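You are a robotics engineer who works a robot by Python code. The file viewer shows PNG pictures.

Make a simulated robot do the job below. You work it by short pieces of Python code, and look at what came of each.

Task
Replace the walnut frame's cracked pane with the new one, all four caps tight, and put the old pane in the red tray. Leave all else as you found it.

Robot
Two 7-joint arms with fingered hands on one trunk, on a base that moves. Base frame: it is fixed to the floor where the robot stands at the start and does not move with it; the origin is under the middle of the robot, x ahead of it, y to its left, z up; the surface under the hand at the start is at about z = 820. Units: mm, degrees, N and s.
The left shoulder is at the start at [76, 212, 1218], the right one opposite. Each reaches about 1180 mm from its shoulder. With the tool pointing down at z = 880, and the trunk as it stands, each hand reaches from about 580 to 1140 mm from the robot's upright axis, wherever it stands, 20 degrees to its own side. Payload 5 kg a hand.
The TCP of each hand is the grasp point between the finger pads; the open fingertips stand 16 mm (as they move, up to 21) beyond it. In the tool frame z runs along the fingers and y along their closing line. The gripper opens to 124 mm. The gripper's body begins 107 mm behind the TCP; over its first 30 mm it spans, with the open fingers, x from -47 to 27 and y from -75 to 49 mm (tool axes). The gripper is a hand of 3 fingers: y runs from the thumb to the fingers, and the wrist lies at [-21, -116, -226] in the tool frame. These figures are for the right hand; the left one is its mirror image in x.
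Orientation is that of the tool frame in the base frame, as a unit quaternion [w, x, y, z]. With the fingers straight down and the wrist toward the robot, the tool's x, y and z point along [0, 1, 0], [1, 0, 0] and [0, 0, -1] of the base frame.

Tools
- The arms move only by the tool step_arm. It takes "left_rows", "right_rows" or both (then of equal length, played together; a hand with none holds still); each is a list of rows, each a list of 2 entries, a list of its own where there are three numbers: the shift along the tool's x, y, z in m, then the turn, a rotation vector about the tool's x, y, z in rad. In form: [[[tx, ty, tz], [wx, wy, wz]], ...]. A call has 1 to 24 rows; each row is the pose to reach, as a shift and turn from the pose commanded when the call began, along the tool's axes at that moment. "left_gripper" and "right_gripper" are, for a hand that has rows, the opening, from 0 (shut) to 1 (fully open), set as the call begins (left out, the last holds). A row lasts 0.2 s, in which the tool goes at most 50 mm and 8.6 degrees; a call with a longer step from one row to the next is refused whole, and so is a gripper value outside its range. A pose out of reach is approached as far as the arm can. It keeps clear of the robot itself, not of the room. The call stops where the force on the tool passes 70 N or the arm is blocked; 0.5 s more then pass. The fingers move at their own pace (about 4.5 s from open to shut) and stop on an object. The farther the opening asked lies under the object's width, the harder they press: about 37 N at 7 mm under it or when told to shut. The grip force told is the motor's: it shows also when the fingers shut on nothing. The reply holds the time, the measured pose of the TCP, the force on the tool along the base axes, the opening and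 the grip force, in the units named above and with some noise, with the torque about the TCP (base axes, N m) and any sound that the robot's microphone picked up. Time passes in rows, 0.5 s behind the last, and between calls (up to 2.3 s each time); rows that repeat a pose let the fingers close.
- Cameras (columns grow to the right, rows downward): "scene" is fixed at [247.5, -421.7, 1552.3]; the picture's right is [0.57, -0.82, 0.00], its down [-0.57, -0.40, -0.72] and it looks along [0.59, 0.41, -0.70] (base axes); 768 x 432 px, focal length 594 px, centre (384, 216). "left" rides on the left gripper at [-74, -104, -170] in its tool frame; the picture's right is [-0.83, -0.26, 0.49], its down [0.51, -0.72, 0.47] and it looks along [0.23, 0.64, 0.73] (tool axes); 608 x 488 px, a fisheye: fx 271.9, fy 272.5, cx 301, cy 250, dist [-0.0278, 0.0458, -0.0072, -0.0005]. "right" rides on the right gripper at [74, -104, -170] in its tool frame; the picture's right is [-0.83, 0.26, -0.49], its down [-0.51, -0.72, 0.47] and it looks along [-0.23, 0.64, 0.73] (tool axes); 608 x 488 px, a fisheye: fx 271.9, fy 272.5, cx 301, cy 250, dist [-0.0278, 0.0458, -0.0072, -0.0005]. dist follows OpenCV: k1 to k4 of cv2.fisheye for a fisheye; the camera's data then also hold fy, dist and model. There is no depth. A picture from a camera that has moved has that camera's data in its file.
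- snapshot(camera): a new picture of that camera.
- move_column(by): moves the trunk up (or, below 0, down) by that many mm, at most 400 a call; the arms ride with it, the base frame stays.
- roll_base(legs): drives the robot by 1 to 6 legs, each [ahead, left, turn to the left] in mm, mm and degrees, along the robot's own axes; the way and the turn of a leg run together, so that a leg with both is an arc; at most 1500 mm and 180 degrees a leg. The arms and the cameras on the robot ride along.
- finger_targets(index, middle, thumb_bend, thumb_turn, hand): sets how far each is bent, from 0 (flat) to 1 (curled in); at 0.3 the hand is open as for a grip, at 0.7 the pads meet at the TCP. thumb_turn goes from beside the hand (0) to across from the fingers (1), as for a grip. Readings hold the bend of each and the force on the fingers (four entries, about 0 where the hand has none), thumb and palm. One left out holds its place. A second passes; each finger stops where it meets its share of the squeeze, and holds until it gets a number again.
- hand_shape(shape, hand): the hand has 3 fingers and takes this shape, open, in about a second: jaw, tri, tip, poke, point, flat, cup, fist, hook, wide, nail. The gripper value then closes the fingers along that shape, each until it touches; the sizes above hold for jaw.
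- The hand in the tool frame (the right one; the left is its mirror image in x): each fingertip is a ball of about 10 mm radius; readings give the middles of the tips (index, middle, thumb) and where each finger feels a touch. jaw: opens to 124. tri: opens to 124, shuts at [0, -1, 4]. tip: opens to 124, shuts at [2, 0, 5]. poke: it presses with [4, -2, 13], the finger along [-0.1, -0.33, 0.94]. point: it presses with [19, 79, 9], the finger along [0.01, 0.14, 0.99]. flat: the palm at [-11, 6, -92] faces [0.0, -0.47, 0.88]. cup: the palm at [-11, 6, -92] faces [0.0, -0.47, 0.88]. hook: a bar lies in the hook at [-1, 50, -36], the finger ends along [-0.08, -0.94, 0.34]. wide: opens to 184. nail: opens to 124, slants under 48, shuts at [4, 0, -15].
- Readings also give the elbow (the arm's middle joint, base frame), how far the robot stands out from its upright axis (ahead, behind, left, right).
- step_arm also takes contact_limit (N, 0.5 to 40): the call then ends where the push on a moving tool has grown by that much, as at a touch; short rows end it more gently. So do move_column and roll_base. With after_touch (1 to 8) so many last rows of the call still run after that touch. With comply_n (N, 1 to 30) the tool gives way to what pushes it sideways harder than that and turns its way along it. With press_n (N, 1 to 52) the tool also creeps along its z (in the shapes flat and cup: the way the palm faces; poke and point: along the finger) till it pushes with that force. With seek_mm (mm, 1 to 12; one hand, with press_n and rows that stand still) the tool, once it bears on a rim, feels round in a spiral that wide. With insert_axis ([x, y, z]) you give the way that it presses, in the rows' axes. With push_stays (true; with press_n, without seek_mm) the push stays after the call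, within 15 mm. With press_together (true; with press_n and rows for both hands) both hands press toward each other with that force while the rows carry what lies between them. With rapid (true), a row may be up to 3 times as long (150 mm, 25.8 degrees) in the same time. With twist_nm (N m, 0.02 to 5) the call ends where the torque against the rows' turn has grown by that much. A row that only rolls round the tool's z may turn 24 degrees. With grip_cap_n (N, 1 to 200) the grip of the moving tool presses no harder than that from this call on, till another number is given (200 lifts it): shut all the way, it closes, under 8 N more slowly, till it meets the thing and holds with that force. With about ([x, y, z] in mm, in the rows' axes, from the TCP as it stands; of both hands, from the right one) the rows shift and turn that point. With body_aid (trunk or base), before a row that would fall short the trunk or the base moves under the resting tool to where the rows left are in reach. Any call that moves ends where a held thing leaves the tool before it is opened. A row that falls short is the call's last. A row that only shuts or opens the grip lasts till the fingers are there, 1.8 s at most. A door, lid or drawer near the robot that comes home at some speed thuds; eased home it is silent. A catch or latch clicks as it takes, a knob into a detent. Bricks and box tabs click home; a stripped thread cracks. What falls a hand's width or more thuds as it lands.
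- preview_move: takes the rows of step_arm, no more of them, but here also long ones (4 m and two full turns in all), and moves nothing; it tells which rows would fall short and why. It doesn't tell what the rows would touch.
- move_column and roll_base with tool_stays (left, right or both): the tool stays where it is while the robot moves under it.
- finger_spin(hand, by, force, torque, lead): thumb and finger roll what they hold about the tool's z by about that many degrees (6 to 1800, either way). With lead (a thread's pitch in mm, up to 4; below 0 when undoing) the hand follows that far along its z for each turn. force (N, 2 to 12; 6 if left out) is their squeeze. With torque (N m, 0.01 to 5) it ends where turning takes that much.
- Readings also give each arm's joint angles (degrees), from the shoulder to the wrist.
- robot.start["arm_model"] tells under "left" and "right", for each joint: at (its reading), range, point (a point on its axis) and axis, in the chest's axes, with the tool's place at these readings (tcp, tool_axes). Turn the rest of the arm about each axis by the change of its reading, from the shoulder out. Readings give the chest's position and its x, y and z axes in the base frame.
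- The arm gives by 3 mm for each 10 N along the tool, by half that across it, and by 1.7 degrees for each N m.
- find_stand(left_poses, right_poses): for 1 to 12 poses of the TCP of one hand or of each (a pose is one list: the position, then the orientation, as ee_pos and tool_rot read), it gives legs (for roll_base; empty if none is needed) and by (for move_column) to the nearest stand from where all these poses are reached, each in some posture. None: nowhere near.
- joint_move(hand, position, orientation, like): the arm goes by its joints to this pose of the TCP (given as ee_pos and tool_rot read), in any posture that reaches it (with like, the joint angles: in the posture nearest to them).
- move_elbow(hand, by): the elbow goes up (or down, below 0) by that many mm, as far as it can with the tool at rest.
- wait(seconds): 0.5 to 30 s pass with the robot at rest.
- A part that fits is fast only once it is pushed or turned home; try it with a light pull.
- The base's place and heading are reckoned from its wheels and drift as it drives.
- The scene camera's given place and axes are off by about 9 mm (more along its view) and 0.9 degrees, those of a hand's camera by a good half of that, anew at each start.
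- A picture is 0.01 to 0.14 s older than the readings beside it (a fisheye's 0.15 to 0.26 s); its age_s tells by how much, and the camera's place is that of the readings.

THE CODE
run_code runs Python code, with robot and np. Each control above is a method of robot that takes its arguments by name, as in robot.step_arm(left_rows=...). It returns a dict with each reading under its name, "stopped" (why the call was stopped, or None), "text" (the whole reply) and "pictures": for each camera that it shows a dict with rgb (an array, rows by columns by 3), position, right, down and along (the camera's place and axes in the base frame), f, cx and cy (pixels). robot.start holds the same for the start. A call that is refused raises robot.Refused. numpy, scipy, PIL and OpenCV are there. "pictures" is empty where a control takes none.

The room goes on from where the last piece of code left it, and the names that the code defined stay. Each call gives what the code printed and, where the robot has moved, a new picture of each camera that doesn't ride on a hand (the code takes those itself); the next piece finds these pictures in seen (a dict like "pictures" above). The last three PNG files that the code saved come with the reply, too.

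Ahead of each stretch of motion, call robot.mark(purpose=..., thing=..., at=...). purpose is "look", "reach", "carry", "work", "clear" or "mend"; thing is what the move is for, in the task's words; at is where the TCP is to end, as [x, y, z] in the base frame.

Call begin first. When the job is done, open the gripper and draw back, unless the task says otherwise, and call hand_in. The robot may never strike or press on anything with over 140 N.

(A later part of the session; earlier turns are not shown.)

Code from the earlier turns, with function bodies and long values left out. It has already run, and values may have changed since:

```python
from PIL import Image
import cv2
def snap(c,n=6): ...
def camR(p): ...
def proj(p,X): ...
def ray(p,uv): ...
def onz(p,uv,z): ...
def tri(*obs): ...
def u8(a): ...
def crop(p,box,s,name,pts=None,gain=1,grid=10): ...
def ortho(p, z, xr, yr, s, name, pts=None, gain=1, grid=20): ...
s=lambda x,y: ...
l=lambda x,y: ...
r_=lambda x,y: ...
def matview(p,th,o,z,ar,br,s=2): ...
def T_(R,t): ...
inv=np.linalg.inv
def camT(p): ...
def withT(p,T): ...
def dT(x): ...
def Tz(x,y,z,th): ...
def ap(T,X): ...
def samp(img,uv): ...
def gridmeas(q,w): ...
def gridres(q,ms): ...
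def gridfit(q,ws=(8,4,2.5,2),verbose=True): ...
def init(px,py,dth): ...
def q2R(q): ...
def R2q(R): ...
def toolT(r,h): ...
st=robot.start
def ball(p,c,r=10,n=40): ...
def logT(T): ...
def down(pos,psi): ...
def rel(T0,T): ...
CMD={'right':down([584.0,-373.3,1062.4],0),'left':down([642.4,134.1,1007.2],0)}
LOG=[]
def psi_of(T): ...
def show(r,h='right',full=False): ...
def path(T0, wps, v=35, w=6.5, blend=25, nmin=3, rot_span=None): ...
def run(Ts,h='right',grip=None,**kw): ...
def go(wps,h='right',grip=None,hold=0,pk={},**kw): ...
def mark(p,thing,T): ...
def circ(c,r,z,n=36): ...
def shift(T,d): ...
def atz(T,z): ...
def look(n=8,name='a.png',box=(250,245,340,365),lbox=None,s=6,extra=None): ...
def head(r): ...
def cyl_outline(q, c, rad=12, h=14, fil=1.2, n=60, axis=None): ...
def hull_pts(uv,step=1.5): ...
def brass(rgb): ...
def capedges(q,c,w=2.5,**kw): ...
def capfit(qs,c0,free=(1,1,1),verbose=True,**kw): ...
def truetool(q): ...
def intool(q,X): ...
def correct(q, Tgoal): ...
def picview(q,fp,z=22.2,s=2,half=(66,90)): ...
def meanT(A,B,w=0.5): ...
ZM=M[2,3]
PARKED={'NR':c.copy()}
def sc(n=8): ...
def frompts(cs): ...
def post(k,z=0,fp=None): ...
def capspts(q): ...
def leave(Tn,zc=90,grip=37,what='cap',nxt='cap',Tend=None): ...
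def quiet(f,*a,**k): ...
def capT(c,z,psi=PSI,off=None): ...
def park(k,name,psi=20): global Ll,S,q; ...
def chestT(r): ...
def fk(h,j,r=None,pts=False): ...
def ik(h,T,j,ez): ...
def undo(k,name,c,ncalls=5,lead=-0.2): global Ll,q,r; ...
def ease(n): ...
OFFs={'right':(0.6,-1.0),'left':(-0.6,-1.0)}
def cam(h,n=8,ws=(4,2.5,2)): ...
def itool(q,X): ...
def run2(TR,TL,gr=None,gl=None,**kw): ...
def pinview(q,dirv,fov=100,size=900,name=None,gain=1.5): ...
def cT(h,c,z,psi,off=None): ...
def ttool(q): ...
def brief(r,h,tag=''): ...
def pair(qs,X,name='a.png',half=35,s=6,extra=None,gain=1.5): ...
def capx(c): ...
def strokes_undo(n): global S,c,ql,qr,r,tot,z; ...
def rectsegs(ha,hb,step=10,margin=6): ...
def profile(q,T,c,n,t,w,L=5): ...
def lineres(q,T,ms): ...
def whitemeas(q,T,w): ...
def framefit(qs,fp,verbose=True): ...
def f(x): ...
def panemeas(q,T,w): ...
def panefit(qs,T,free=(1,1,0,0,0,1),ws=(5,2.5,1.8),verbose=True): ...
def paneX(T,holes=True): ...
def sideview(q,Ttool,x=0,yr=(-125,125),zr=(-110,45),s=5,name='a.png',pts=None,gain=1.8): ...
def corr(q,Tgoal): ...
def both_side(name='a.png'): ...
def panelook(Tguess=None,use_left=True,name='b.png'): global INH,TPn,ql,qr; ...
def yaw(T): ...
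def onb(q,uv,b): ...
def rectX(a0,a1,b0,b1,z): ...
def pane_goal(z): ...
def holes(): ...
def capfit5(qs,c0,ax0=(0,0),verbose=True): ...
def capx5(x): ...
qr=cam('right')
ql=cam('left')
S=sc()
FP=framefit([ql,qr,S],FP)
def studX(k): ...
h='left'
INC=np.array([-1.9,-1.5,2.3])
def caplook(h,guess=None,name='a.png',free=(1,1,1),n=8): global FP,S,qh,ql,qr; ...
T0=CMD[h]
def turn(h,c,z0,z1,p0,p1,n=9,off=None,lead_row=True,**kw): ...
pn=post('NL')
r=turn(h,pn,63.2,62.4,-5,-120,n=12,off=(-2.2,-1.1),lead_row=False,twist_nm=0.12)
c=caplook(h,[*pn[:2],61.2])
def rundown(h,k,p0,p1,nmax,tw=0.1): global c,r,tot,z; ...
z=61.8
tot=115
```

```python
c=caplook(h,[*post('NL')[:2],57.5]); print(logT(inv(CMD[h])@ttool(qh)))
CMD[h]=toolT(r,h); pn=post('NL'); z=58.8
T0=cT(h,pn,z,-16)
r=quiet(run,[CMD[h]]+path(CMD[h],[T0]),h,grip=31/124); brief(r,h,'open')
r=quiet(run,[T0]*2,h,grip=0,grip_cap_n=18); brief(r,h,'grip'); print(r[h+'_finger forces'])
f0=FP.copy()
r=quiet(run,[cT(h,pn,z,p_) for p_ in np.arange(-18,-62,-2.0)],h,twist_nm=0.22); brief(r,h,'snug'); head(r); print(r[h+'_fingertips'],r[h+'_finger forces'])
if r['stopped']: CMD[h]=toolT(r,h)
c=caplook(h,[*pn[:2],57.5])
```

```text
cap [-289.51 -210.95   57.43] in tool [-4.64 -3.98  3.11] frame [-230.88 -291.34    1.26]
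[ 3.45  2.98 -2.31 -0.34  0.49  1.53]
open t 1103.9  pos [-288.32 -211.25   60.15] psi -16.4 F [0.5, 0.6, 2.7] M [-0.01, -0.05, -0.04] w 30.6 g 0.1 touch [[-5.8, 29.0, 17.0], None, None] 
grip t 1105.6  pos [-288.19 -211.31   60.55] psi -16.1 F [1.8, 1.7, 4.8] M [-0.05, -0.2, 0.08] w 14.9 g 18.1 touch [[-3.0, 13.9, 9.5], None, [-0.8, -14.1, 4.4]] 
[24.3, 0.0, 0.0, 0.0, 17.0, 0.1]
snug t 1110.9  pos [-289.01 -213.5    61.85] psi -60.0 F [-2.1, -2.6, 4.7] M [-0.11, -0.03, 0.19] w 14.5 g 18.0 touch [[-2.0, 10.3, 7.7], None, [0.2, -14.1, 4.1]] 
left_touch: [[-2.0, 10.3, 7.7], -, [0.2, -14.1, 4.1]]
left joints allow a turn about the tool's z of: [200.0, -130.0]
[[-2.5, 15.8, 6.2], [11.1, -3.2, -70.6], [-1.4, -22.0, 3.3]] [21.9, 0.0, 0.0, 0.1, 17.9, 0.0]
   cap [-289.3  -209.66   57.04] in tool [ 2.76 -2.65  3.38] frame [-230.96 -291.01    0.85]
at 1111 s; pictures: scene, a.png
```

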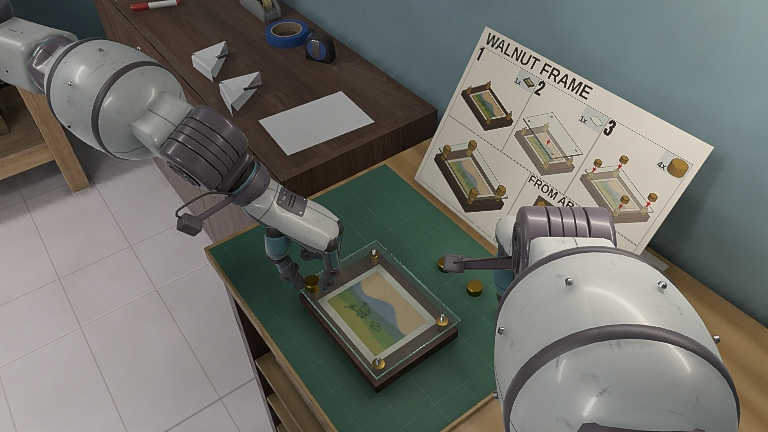

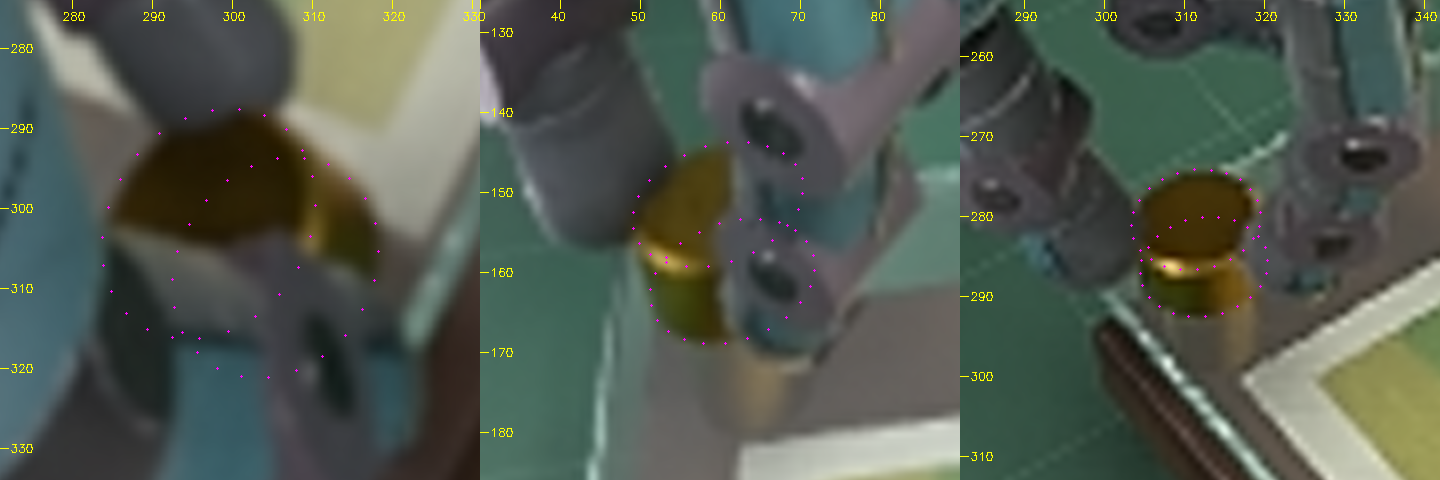

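```python
pn=post('NL'); z=60.0
T0=cT(h,pn,z,-45)
r=quiet(run,[CMD[h]]+path(CMD[h],[T0]),h,grip=31/124); brief(r,h,'open')
c=caplook(h,[*pn[:2],57.3]); 
r=quiet(run,[T0]*2,h,grip=0,grip_cap_n=18); brief(r,h,'grip'); print(r[h+'_finger forces'])
r=quiet(run,[cT(h,pn,z,p_) for p_ in np.arange(-47.5,-106,-2.5)],h,twist_nm=0.18); brief(r,h,'snug'); head(r); print(r[h+'_fingertips'],r[h+'_finger forces'])
if r['stopped']: CMD[h]=toolT(r,h)
c=caplook(h,[*pn[:2],57.3])
```

```text
open t 1114.0  pos [-289.03 -210.43   61.15] psi -45.1 F [0.7, 0.1, 2.4] M [-0.1, -0.06, -0.05] w 31.2 g 0.0 touch [[-4.7, 28.3, 16.6], None, None] 
   cap [-284.12 -211.1    60.78] in tool [ 2.79  3.36 -0.44] frame [-224.12 -286.82   -4.18]
grip t 1116.7  pos [-290.13 -210.93   60.15] psi -45.2 F [-1.8, -1.1, 0.8] M [0.01, -0.02, -0.02] w 5.2 g 0.1 touch [[0.6, 10.7, 7.6], None, None] 
[3.0, 0.1, 0.0, 0.0, 0.1, 0.0]
snug t 1117.8 stopped in row 1 (left hand): the held thing left the tool; the commanded pose is now the measured one pos [-289.21 -212.94   61.45] psi -47.2 F [-0.9, 0.3, 0.5] M [0.0, -0.03, 0.01] w 0.5 g 18.1 touch None 
left joints allow a turn about the tool's z of: [210.0, -120.0]
stopped in row 1 (left hand): the held thing left the tool; the commanded pose is now the measured one
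[[-9.8, 5.4, 5.4], [12.5, -4.4, -62.9], [-2.8, -7.3, 1.8]] [0.0, 0.1, 0.1, 0.0, 0.0, 0.0]
   cap [-289.17 -209.86   57.3 ] in tool [ 2.03 -1.71  2.87] frame [-224.01 -286.42   -4.41]
at 1118 s; pictures: scene, a.png
```

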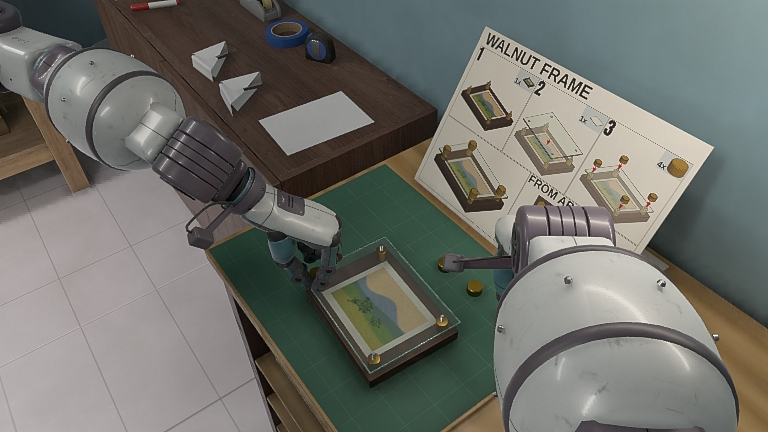

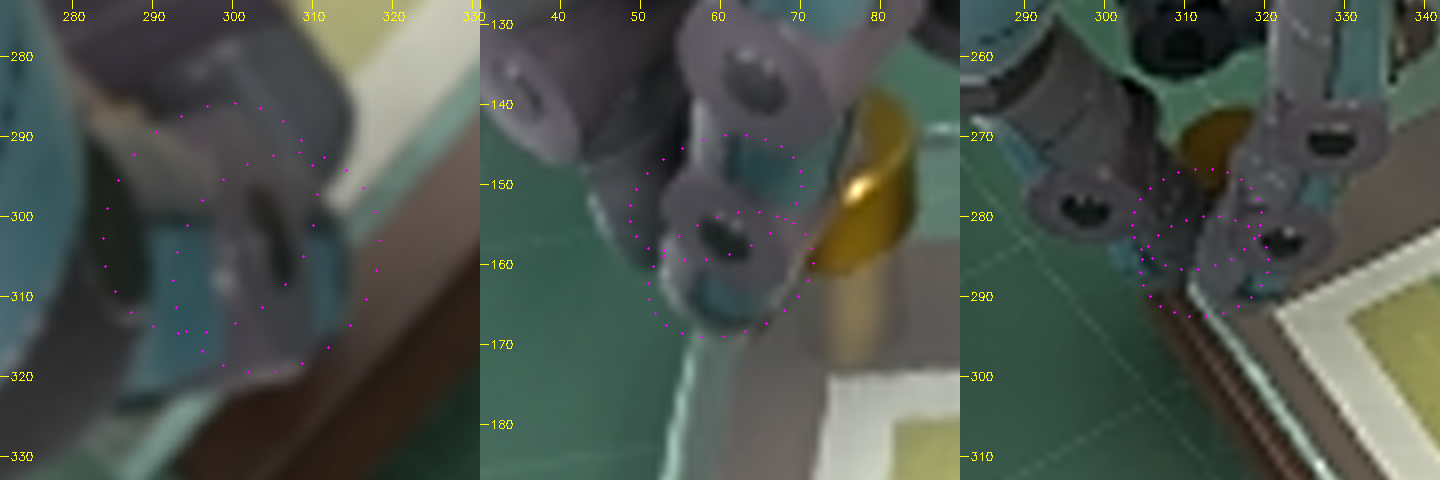

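```python
FP=framefit([ql,qr,S],FP); pn=post('NL')
Ta=cT(h,pn,80,-15,off=(0,-1))
mark('mend','near left cap',atz(Ta,ZM+60))
r=go([shift(CMD[h],[0,0,22])],h,pk=dict(v=9))
r=robot.hand_shape(shape='tri',hand=h); show(r,h)
r=go([Ta],h,grip=36/124,hold=3,pk=dict(nmin=6))
c=caplook(h,[*pn[:2],57.3]); print(c-post('NL'))
TPn=panefit([ql,qr,S],Tz(FP[0],FP[1],43,FP[2]),free=(1,1,1,1,1,1)); holes()
a=crop(ql,(220,200,380,380),5,None,gain=1.6); b=crop(qr,(10,20,170,200),5,None,gain=1.5)
Image.fromarray(np.hstack([a,b])).save('b.png')
```

```text
frame [-224.01 -286.42   -4.41] [32, 47, 47] 0.04
t 1119.1 stop: None | pos [642.6, -12.8, 902.8] psi -47.18 tilt [-0.28 -0.23] F [0.5, -0.4, 0.5] M [0.03, 0.0, -0.01] w 8.8 g 2.8
   tips [[-5.1, 6.9, 4.1], [12.5, -5.5, -64.5], [2.1, -8.9, 1.9]] ff [0.1, 0.0, 0.0, 0.1, 0.1, 0.0] bend [0.71, 0.97, 0.67, 1.0]
    {"left joints allow a turn about the tool's z of": [210.0, -120.0]}
t 1120.1 stop: None | pos [642.6, -12.8, 902.8] psi -47.18 tilt [-0.28 -0.23] F [0.0, -0.1, 0.9] M [0.0, -0.02, 0.0] w 113.8 g 0.1
   tips [[-11.0, 64.1, 5.8], [12.9, 62.2, 5.8], [0.0, -71.8, 2.2]] ff [0.0, 0.0, 0.0, 0.0, 0.1, 0.1] bend [0.33, 0.36, 0.33, 0.97]
t 1122.5 stop: None | pos [659.4, -5.4, 900.1] psi -15.21 tilt [0.18 0.14] F [0.2, 0.0, -0.8] M [-0.02, 0.03, -0.02] w 36.9 g 0.0
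   tips [[-11.7, 28.4, 5.2], [12.1, 27.9, 4.5], [-0.9, -29.0, 3.1]] ff [0.0, 0.0, 0.0, 0.1, 0.0, 0.1] bend [0.58, 0.58, 0.58, 1.0]
    {'left_mean force': [0.0, 0.19, -0.51], 'right_mean force': [0.12, 0.25, -0.37], "left joints allow a turn about the tool's z of": [240.0, -90.0]}
   cap [-274.52 -200.45   57.25] in tool [-1.17 -0.86 21.96] frame [-224.03 -286.42   -4.36]
[ 0.11 -0.13 57.25]
pane [-223.2  -286.58   42.67] [-0.22  0.31 -4.07] [39, 48, 47] 0.14
FL [ 0.4  0.2 42. ]  NL [ 0.4 -0.4 42.7]  FR [ 1.3  0.1 42.7]  NR [ 1.2 -0.5 43.3]
at 1123 s; pictures: scene, a.png, b.png
```

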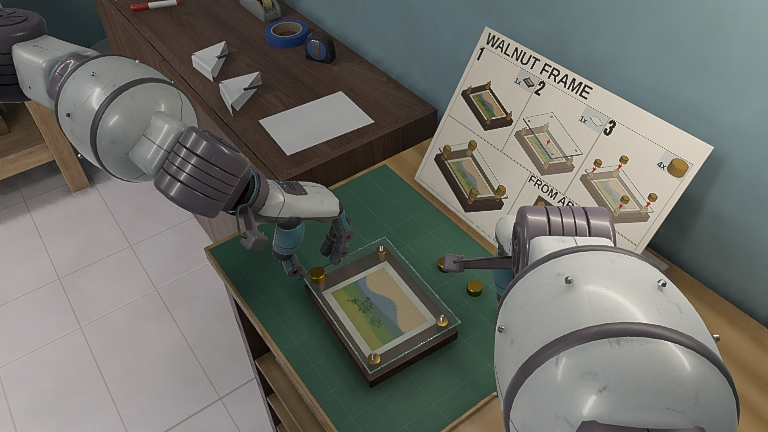

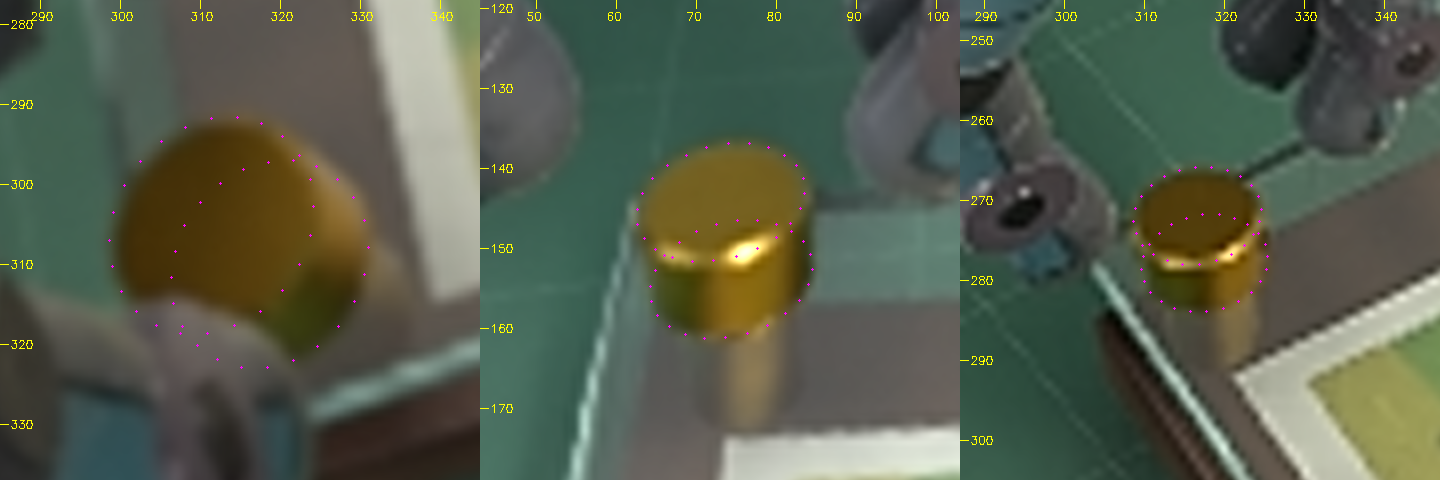

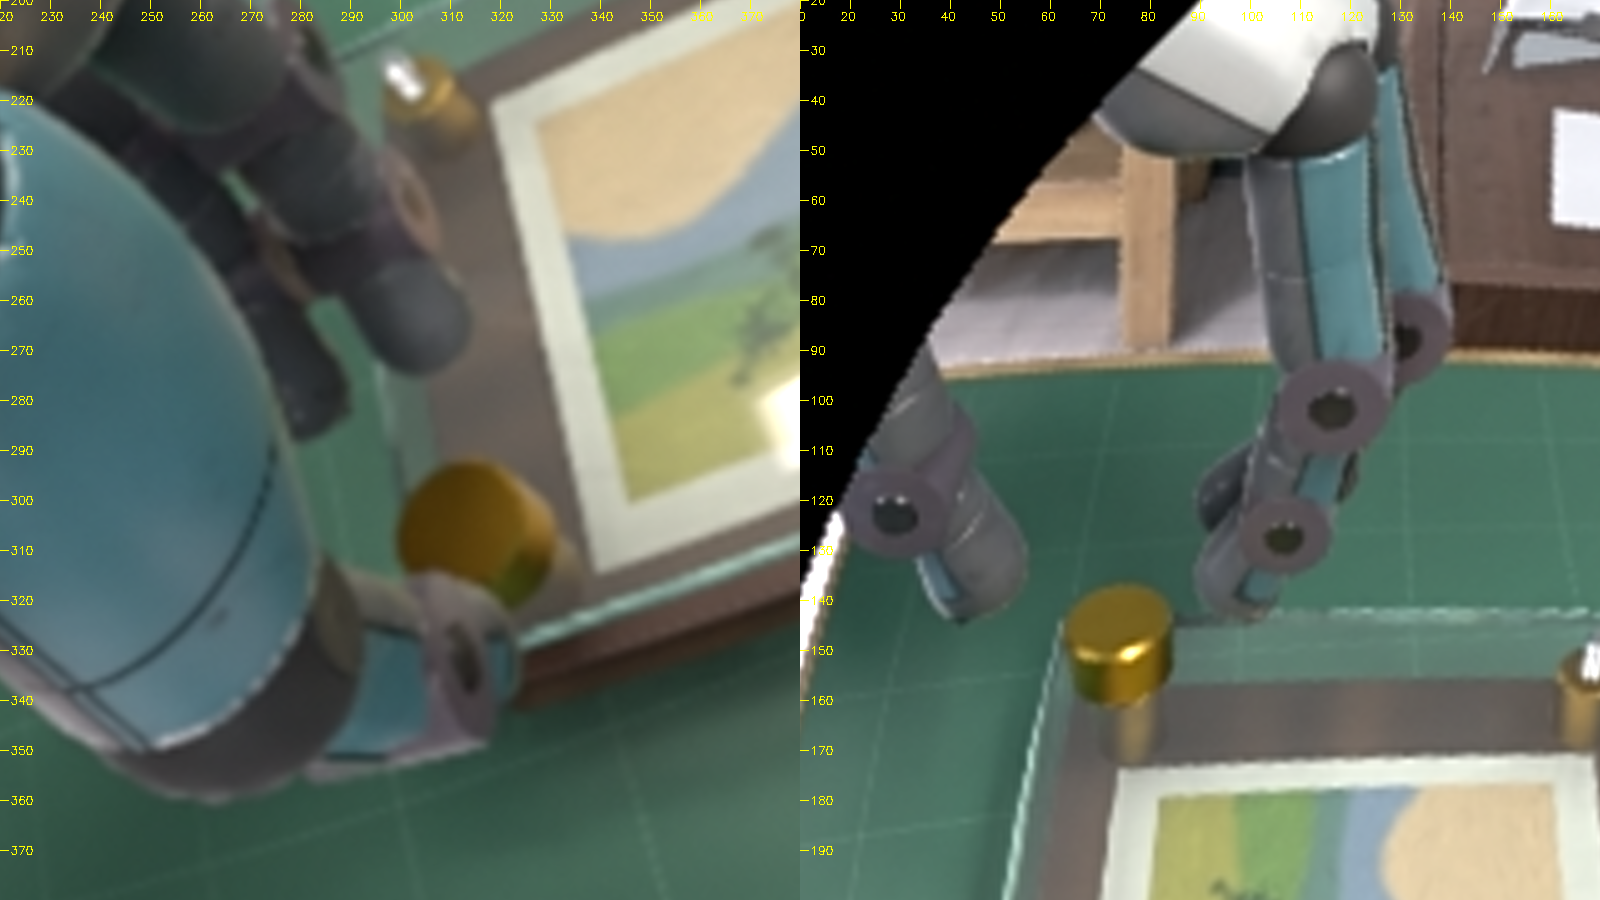

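```python
OFFs['left']=(0,1.5); pn=post('NL')
Tg=corr(qh,cT(h,pn,60.6,-15)); Tg=T_(cT(h,pn,60,-15)[:3,:3],Tg[:3,3]); dcm=Tg[:3,3]-cT(h,pn,60.6,-15)[:3,3]; print(dcm)
r=go([atz(Tg,ZM+74),Tg],h,pk=dict(v=5,blend=4),contact_limit=2.0,hold=1)
c=caplook(h,[*pn[:2],57.3]); e=itool(qh,c)
if abs(e[0])<2 and abs(e[1]-1.5)<2 and e[2]<4 and not r['stopped']:
    r=run([CMD[h]]*3,h,grip=0,grip_cap_n=15)
    c=caplook(h,[*pn[:2],57.3])
```

```text
[-0.12 -1.    0.79]
t 1124.3 stop: None | pos [658.4, -6.8, 881.1] psi -15.21 tilt [0.18 0.14] F [-0.4, 0.0, 0.2] M [0.0, 0.02, 0.0] w 36.9 g 0.0
   tips [[-11.7, 28.4, 5.2], [12.1, 27.9, 4.5], [-0.9, -29.0, 3.1]] ff [0.0, 0.1, 0.0, 0.0, 0.1, 0.1] bend [0.58, 0.58, 0.58, 1.0]
    {"left joints allow a turn about the tool's z of": [240.0, -90.0]}
   cap [-274.51 -200.58   57.4 ] in tool [0.42 0.3  2.94] frame [-224.02 -286.42   -4.36]
t 1126.2 stop: None | pos [658.3, -6.9, 881.1] psi -15.21 tilt [0.18 0.14] F [0.0, 0.2, 0.7] M [-0.01, 0.01, 0.0] w 14.9 g 10.3
   tips [[-13.3, 15.1, 5.0], [13.5, 15.5, 4.9], [-1.6, -19.6, 3.3]] ff [4.9, 4.5, 0.1, 0.1, 10.1, 0.0] bend [0.66, 0.66, 0.63, 1.0]
    {'left_mean force': [-0.03, -0.12, 0.13], 'left_touch': [[-8.2, 8.8, 4.4], [9.5, 8.7, 4.6], [0.7, -11.9, 2.9]], 'right_mean force': [0.12, -0.08, -0.03], "left joints allow a turn about the tool's z of": [240.0, -90.0]}
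   cap [-274.5  -200.48   57.55] in tool [0.8  0.47 2.  ] frame [-224.01 -286.41   -4.37]
at 1126 s; pictures: scene, a.png
```

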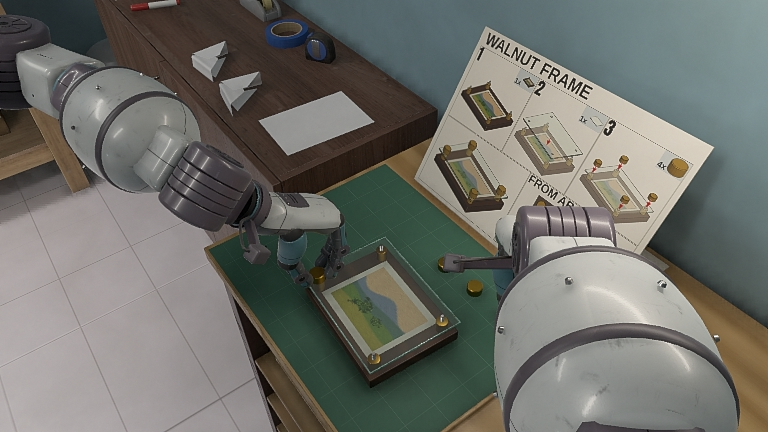

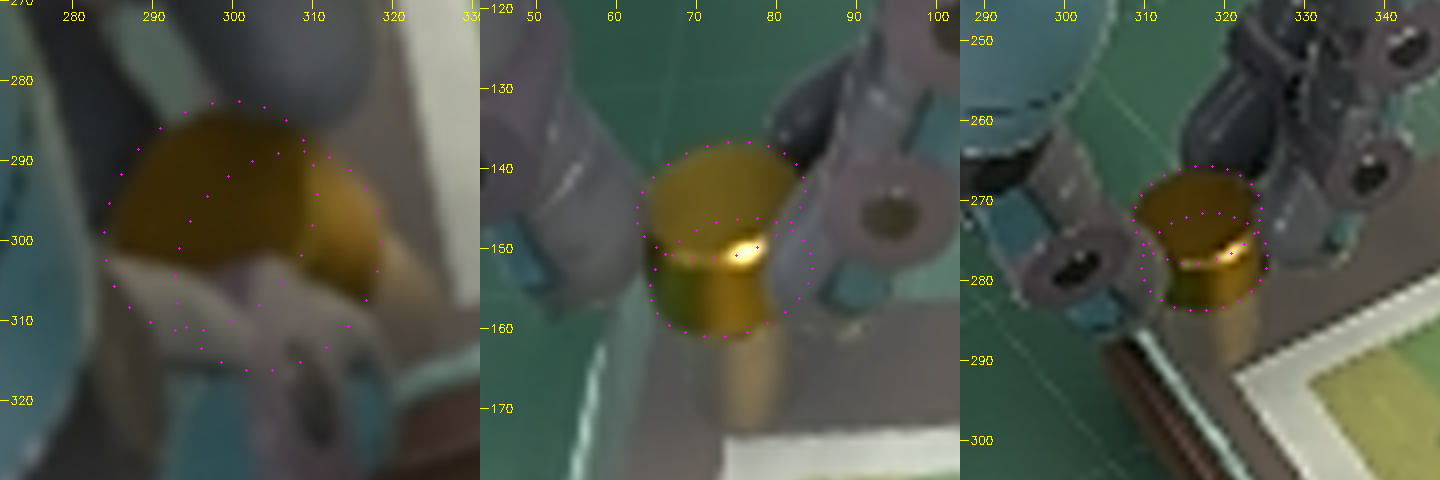

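```python
def twist(h,deg,step,tw,about=(0.5,0.4)):
    T0=CMD[h]; A=dT([about[0],about[1],0,0,0,0])
    Ts=[T0@A@dT([0,0,0,0,0,a])@inv(A) for a in np.arange(step,deg+np.sign(step)*0.01,step)]
    r=quiet(run,Ts,h,twist_nm=tw)
    if r['stopped']: CMD[h]=toolT(r,h)
    brief(r,h,'twist'); print('   ',r[h+'_fingertips'],r[h+'_finger forces'],'turned %.1f'%(psi_of(T0)-psi_of(toolT(r,h))))
    return r
r=twist(h,55,2.5,0.2); head(r)
c=caplook(h,[*pn[:2],57.3])
```

```text
twist t 1130.3 stopped in row 13 (left hand): the torque grew by the amount asked; the commanded pose is now the measured one pos [-275.55 -199.33   59.65] psi -45.0 F [2.2, 1.5, 0.3] M [-0.02, -0.01, 0.15] w 14.8 g 15.2 touch [[-7.9, 10.9, 6.1], [6.9, 10.0, 3.5], [1.6, -11.3, 2.1]] 
    [[-12.2, 16.5, 5.4], [11.9, 13.1, 3.6], [3.2, -19.0, 2.9]] [10.8, 9.8, 0.1, 0.0, 12.0, 0.1] turned 30.0
left_touch: [[-7.9, 10.9, 6.1], [6.9, 10.0, 3.5], [1.6, -11.3, 2.1]]
left joints allow a turn about the tool's z of: [210.0, -120.0]
stopped in row 13 (left hand): the torque grew by the amount asked; the commanded pose is now the measured one
   cap [-274.33 -200.54   57.33] in tool [-0.48  0.41  2.38] frame [-223.99 -286.77   -4.64]
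at 1130 s; pictures: scene, a.png
```

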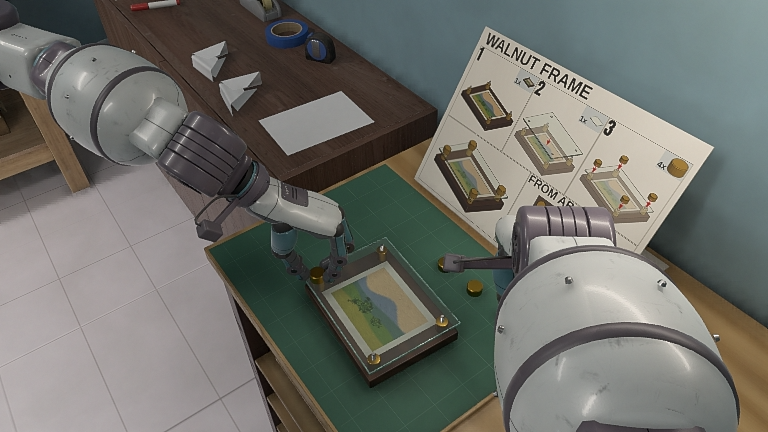

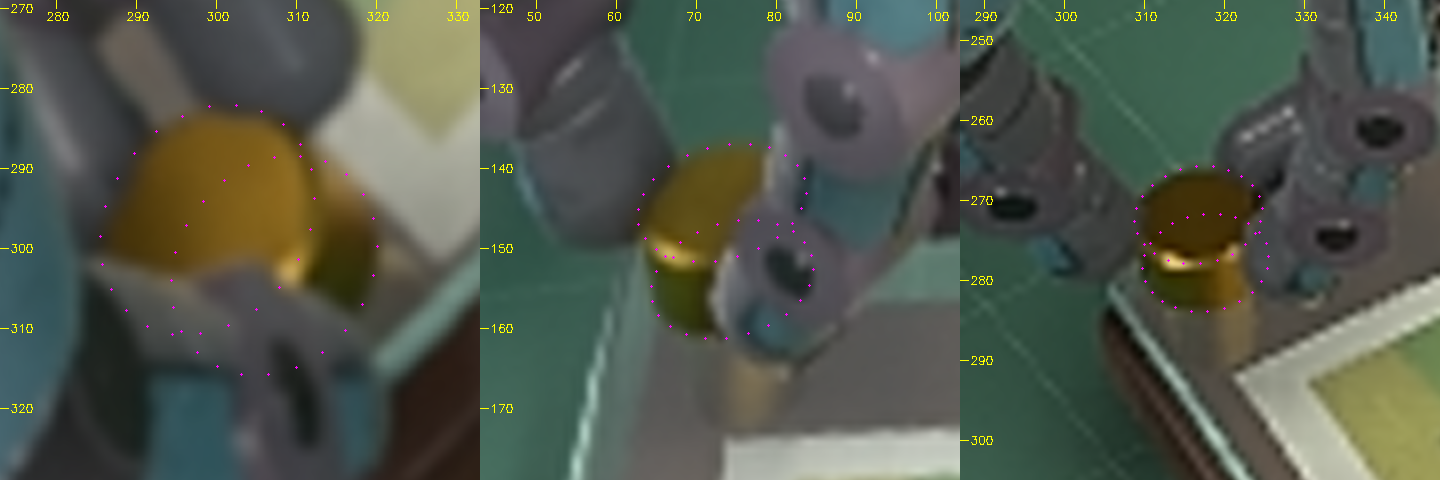

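```python
r=twist(h,12,1.5,0.12)
c=caplook(h,[*pn[:2],57.3])
```

```text
twist t 1132.1  pos [-275.2  -199.11   59.55] psi -56.6 F [3.0, 3.0, 0.6] M [-0.02, -0.02, 0.19] w 14.8 g 15.0 touch [[-9.2, 10.7, 5.8], [7.1, 8.0, 4.4], [-1.1, -12.1, 3.1]] 
    [[-12.1, 17.1, 5.2], [12.0, 13.2, 4.3], [-0.1, -20.3, 2.7]] [10.5, 7.0, 0.0, 0.0, 14.0, 0.0] turned 11.7
   cap [-274.84 -200.94   57.14] in tool [-1.88  0.47  2.48] frame [-224.32 -287.17   -4.41]
at 1132 s; pictures: scene, a.png
```

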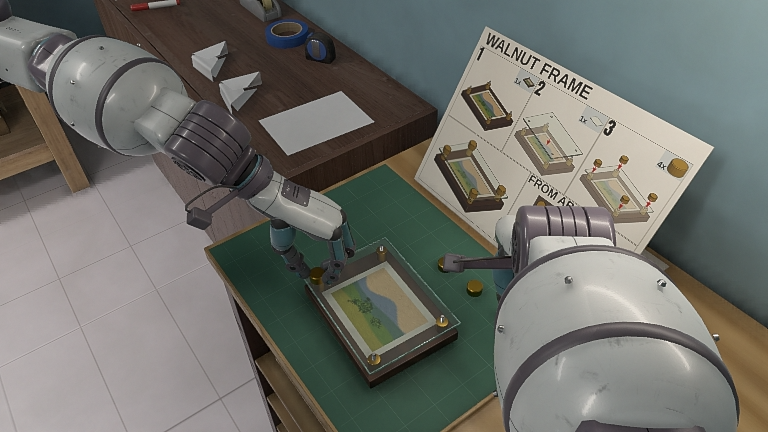

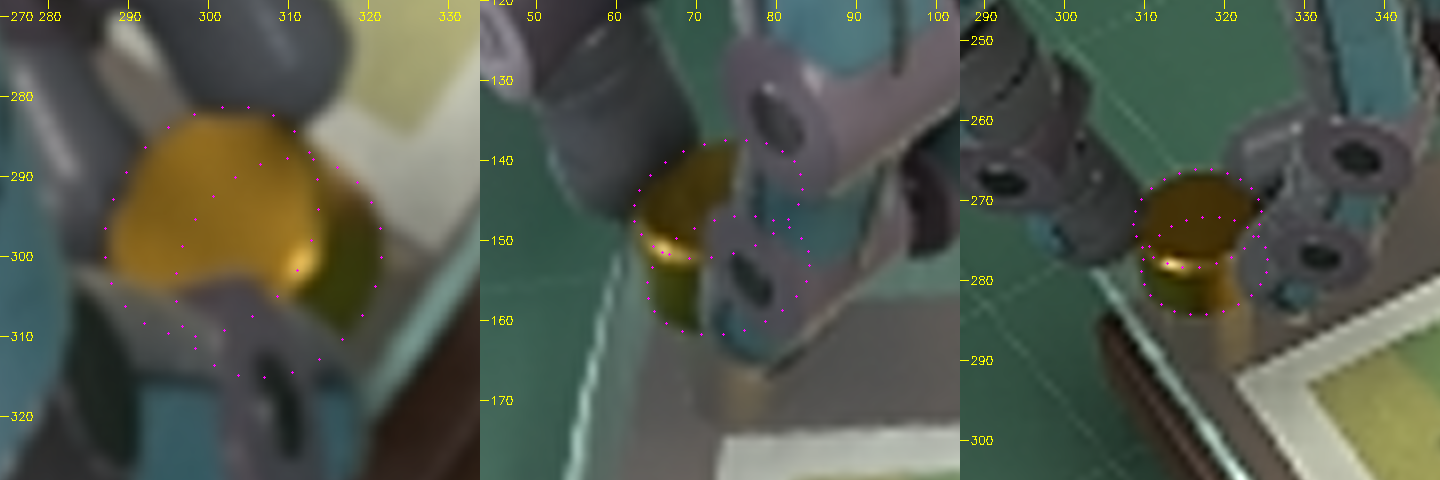

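```python
T0=CMD[h]; ps=psi_of(T0); T1=cT(h,post('NL'),59.8,ps,off=(-0.3,0.4))
r=quiet(run,[T0,T1],h,grip=0,grip_cap_n=27); brief(r,h,'grip'); print(r[h+'_finger forces'],r[h+'_fingertips'])
c=caplook(h,[*pn[:2],57.3]); e=itool(qh,c)
if abs(e[0])<3 and e[2]<4:
    r=twist(h,20,2,max(0.33-r[h+'_torque'][2],0.1),about=(-0.3,0.4))
    c=caplook(h,[*pn[:2],57.3])
```

```text
grip t 1132.7  pos [-275.64 -199.68   59.45] psi -56.8 F [1.6, 4.7, 1.1] M [-0.04, -0.02, 0.2] w 13.9 g 26.9 touch [[-9.7, 11.3, 5.9], [8.1, 8.3, 4.5], [-1.3, -12.4, 2.5]] 
[16.5, 10.8, 0.1, 0.0, 25.1, 0.0] [[-12.1, 17.1, 5.2], [13.7, 12.8, 3.8], [0.0, -18.7, 2.7]]
   cap [-274.79 -201.05   56.86] in tool [-1.95  0.58  2.71] frame [-224.4  -287.23   -4.39]
twist t 1135.1  pos [-273.84 -201.17   60.75] psi -76.3 F [0.9, 3.4, 0.6] M [-0.1, 0.05, 0.24] w 12.9 g 27.1 touch [[-9.7, 11.8, 6.5], [6.7, 6.7, 3.3], [-2.1, -10.9, 3.4]] 
    [[-12.1, 17.1, 5.2], [12.6, 10.2, 3.2], [-0.4, -19.2, 3.2]] [20.8, 11.9, 0.1, 0.0, 23.7, 0.1] turned 19.4
   cap [-275.97 -203.16   57.14] in tool [-3.07  0.81  2.65] frame [-224.92 -289.02   -4.17]
at 1135 s; pictures: scene, a.png
```

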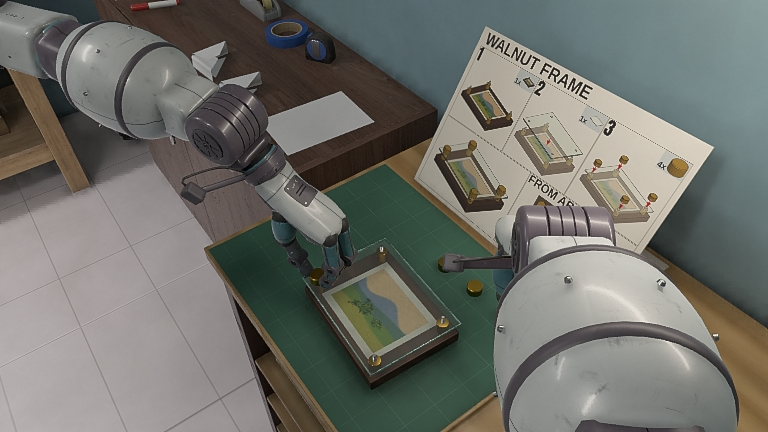

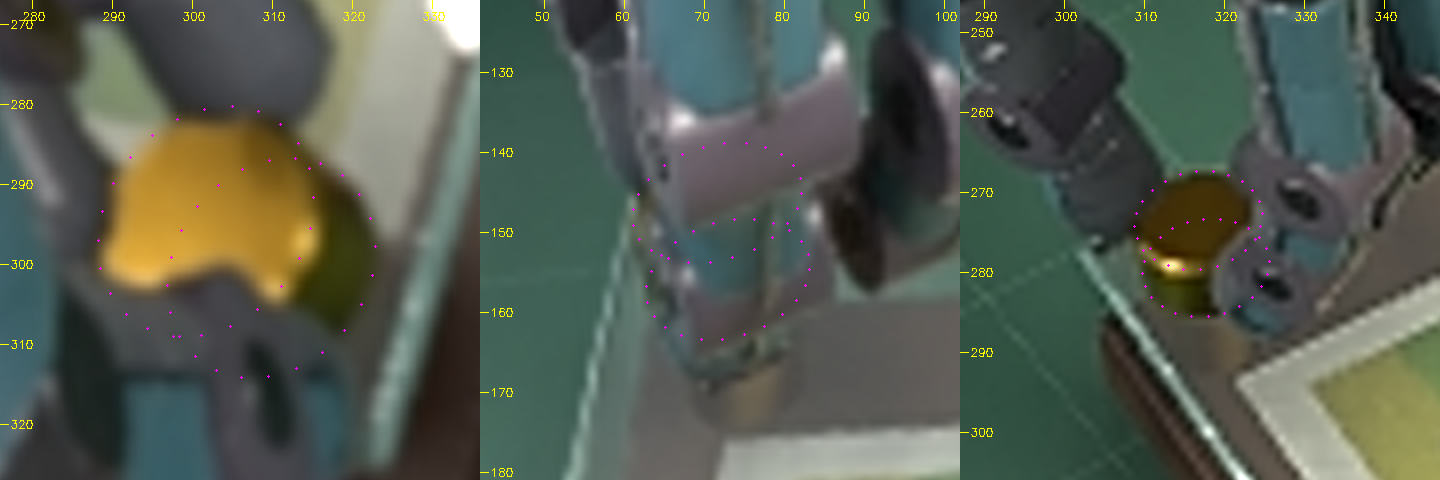

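```python
ks=set()
for x in LOG:
    for k_ in x:
        if k_ not in st and 'stopped in' not in k_: ks.add(k_)
print(ks)
pl=snap('left',60); pr=snap('right',60)
def enh(p,u,half=22,s=14):
    im=crop(p,(u[0]-half,u[1]-half,u[0]+half,u[1]+half),s,None,grid=1000,gain=1.4)
    g=p['rgb'].mean(-1); hp=(g-cv2.GaussianBlur(g,(0,0),2.0))*25+128
    return np.hstack([im,crop({'rgb':np.dstack([hp]*3)},(u[0]-half,u[1]-half,u[0]+half,u[1]+half),s,None,grid=1000)])
Image.fromarray(np.vstack([enh(pl,proj(ql,c).astype(int)),enh(pr,proj(qr,PARKED['NR']).astype(int))])).save('a.png')
```

```text
{'fingers rolled', "left joints allow a turn about the tool's z of", 'left_touch', 'left_mean force', "right joints allow a turn about the tool's z of", 'strokes', 'right_mean force', 'right_touch'}
at 1135 s; pictures: a.png
```

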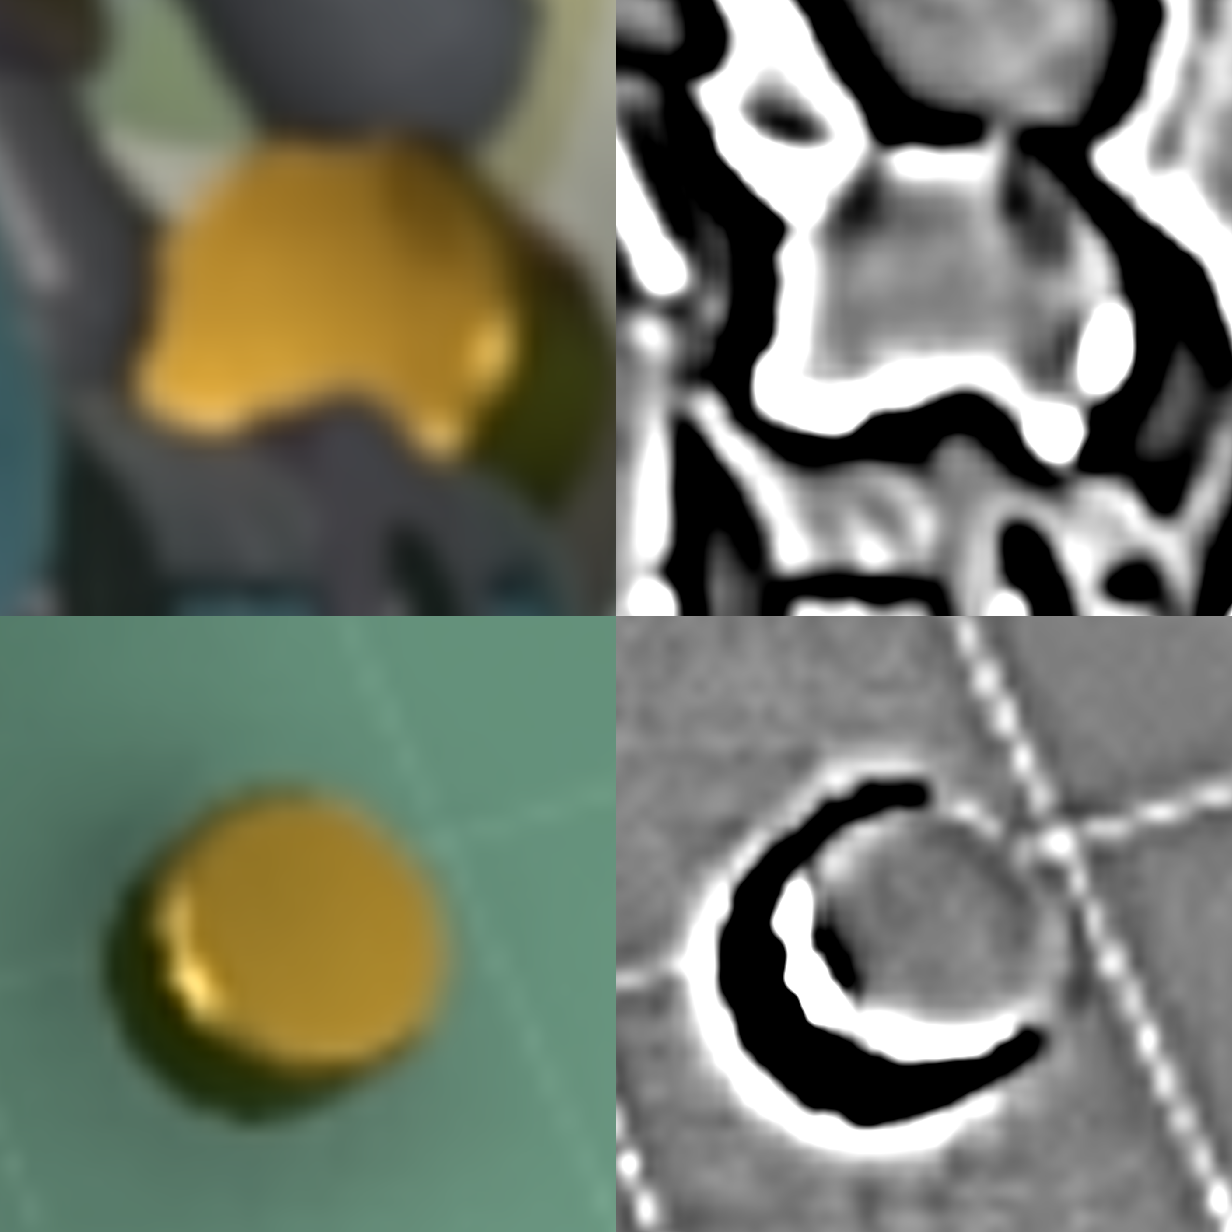

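```python
OFFs['left']=(0,0.6)
T0=CMD[h]; mark('clear','near left cap',atz(T0,ZM+90))
r=quiet(run,[T0],h,grip=38/124); brief(r,h,'open')
pc=PARKED['FL']; Tp=cT(h,pc,42,-55)
mark('reach','far left cap',atz(Tp,ZM+17))
r=go([atz(T0,ZM+95),atz(Tp,ZM+95),Tp],h,hold=3,pk=dict(v=30,blend=20,rot_span=(20,20)))
c=caplook(h,[*pc[:2],14.3]); print(logT(inv(Tp)@ttool(qh)))
cn=capfit([qr,S,ql],post('NL',57.3)); print(cn-post('NL'))
TPn=panefit([ql,qr,S],Tz(FP[0],FP[1],43,FP[2]),free=(1,1,1,1,1,1)); holes()
```

```text
open t 1136.6  pos [-273.77 -201.36   61.05] psi -77.3 F [0.9, 0.0, 0.6] M [0.0, 0.01, -0.02] w 39.8 g 0.0 touch None 
t 1139.9 stop: None | pos [816.2, -143.2, 861.8] psi -55.20 tilt [-0.25  0.04] F [0.1, -0.3, 0.0] M [0.02, 0.02, -0.01] w 39.4 g 0.1
   tips [[-11.5, 29.4, 4.8], [11.7, 29.2, 4.6], [0.4, -29.9, 3.3]] ff [0.1, 0.0, 0.0, 0.1, 0.1, 0.1] bend [0.58, 0.58, 0.57, 1.0]
    {'left_mean force': [-0.41, 0.3, -0.17], 'right_mean force': [0.15, -0.01, 0.37], "left joints allow a turn about the tool's z of": [80.0, -110.0]}
   cap [ -81.03 -274.59   14.26] in tool [ 2.21 -1.03 26.32] frame [-225.05 -289.01   -4.14]
[-2.01  1.7   1.42  0.18 -0.05  0.23]
cap [-275.64 -203.23   57.36] [50, 37, 0] 0.15
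[ 0.33 -0.12 57.36]
pane [-224.55 -289.34   42.43] [-0.3   0.65 -4.01] [28, 50, 49] 0.21
FL [ 0.3 -0.2 41.4]  NL [ 0.3 -0.4 42.6]  FR [ 0.7 -0.2 42.2]  NR [ 0.7 -0.5 43.5]
at 1140 s; pictures: scene, a.png
```

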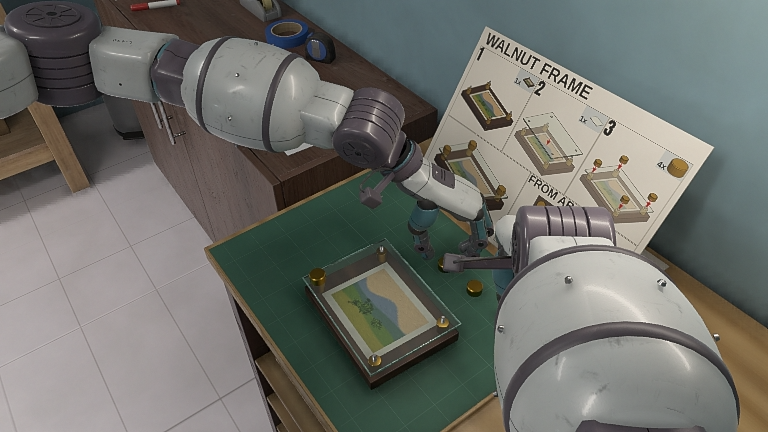

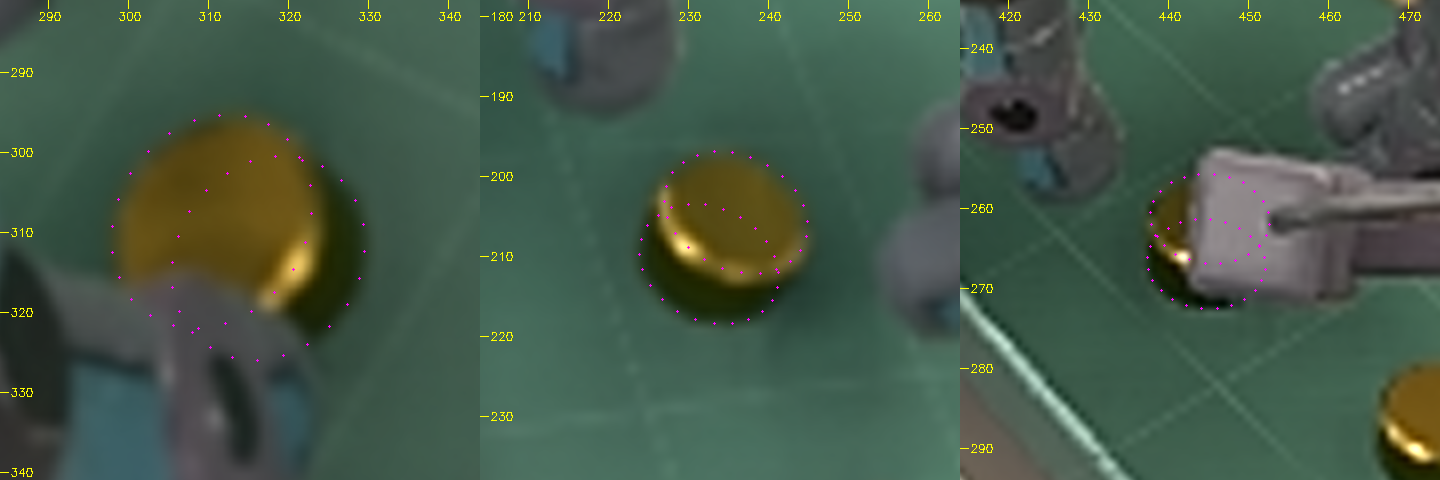

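```python
def corrp(q,Tgoal,g=1.0): return T_(Tgoal[:3,:3],Tgoal[:3,3]+g*(CMD[q['h']][:3,3]-ttool(q)[:3,3]))
def pickcap(h,c,psi):
    global r,INC
    Tg=corrp(qh,cT(h,c,16.7,psi),0.8)
    r=go([atz(Tg,ZM+31),Tg],h,pk=dict(v=5,blend=4),contact_limit=2.0)
    if r['stopped']:
        CMD[h]=atz(Tg,CMD[h][2,3])
        if CMD[h][2,3]>ZM+20: return False
        quiet(run,[shift(CMD[h],[0,0,0.7])],h)
    r=run([CMD[h]]*3,h,grip=0,grip_cap_n=8)
    c1=caplook(h,c); INC=itool(qh,c1)
    return abs(INC[0])<2.5 and INC[2]<4 and r[h+'_gripper_width']>11 and all(t is not None for t in r.get(h+'_touch',[None]))
def tostud(h,k,psi,name):
    global r,c
    Ta=cT(h,post(k),69+INC[2],psi,off=INC); T0=CMD[h]
    mark('carry',name,atz(Ta,ZM+64))
    r=go([atz(T0,ZM+98),atz(Ta,ZM+98),Ta],h,hold=3,pk=dict(v=26,w=7.5,blend=20,rot_span=(30,12)))
    c=caplook(h); print('off stud',c-post(k))
print(robot.preview_move(left_rows=[rel(CMD[h],cT(h,post('FL'),z_,p_)) for z_,p_ in ((95,-30),(66,-5),(62,-60),(62,-100),(62,-120))])['text'])
if pickcap(h,c,-55): tostud(h,'FL',-5,'far left cap'); capfit5([ql,qr,S],c)
```

```text
every row is in reach
left fingertips at the last pose, as now bent (base frame): [[736.0, -74.0, 877.0], [757.0, -86.0, 877.0], [776.0, -29.0, 880.0]]
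t 1141.9 stop: None | pos [816.8, -139.5, 836.9] psi -55.20 tilt [-0.25  0.04] F [-0.7, -0.2, -0.6] M [0.0, 0.01, 0.01] w 39.4 g 0.0
   tips [[-11.5, 29.4, 4.8], [11.7, 29.2, 4.6], [0.4, -29.9, 3.3]] ff [0.0, 0.1, 0.0, 0.0, 0.0, 0.0] bend [0.58, 0.58, 0.57, 1.0]
    {"left joints allow a turn about the tool's z of": [80.0, -100.0]}
t 1143.8 stop: None | pos [816.9, -139.5, 837.4] psi -55.20 tilt [-0.25  0.04] F [-0.5, -0.2, 0.8] M [-0.03, -0.02, 0.04] w 16.9 g 6.0
   tips [[-12.2, 17.6, 4.7], [12.8, 14.7, 5.2], [-0.3, -21.1, 2.9]] ff [2.1, 3.7, 0.0, 0.1, 5.2, 0.1] bend [0.65, 0.66, 0.63, 1.0]
    {'left_mean force': [0.18, 0.03, 0.35], 'left_touch': [[-8.3, 10.6, 4.7], [6.0, 9.3, 4.0], [-1.1, -12.0, 4.6]], 'right_mean force': [0.11, -0.16, 0.27], "left joints allow a turn about the tool's z of": [80.0, -100.0]}
   cap [ -82.11 -274.96   14.35] in tool [-1.36  0.07  3.07] frame [-225.   -289.01   -4.2 ]
t 1147.3 stop: None | pos [762.8, -54.4, 892.9] psi -5.27 tilt [-0.08  0.08] F [0.3, -0.6, -1.2] M [0.01, -0.01, -0.03] w 16.0 g 8.2
   tips [[-13.2, 17.0, 5.0], [12.8, 14.7, 5.2], [-0.2, -20.3, 3.1]] ff [2.7, 4.8, 0.0, 0.1, 6.8, 0.0] bend [0.65, 0.66, 0.64, 1.0]
    {'left_mean force': [0.1, -0.12, -0.43], 'left_touch': [[-9.7, 9.8, 4.3], [6.9, 9.5, 5.8], [-0.7, -12.0, 3.7]], 'right_mean force': [0.05, -0.05, 0.29], "left joints allow a turn about the tool's z of": [230.0, -100.0]}
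   cap [-161.18 -212.65   69.09] in tool [-1.47 -0.11  3.64] frame [-224.99 -289.04   -4.14]
off stud [ 1.04 -1.29 69.09]
cap5 [-161.71 -213.25   69.12    3.7    -3.88] [44, 45, 24] 0.23 sd [0.28 0.3  0.27 1.56 1.72]
at 1147 s; pictures: scene, a.png
```

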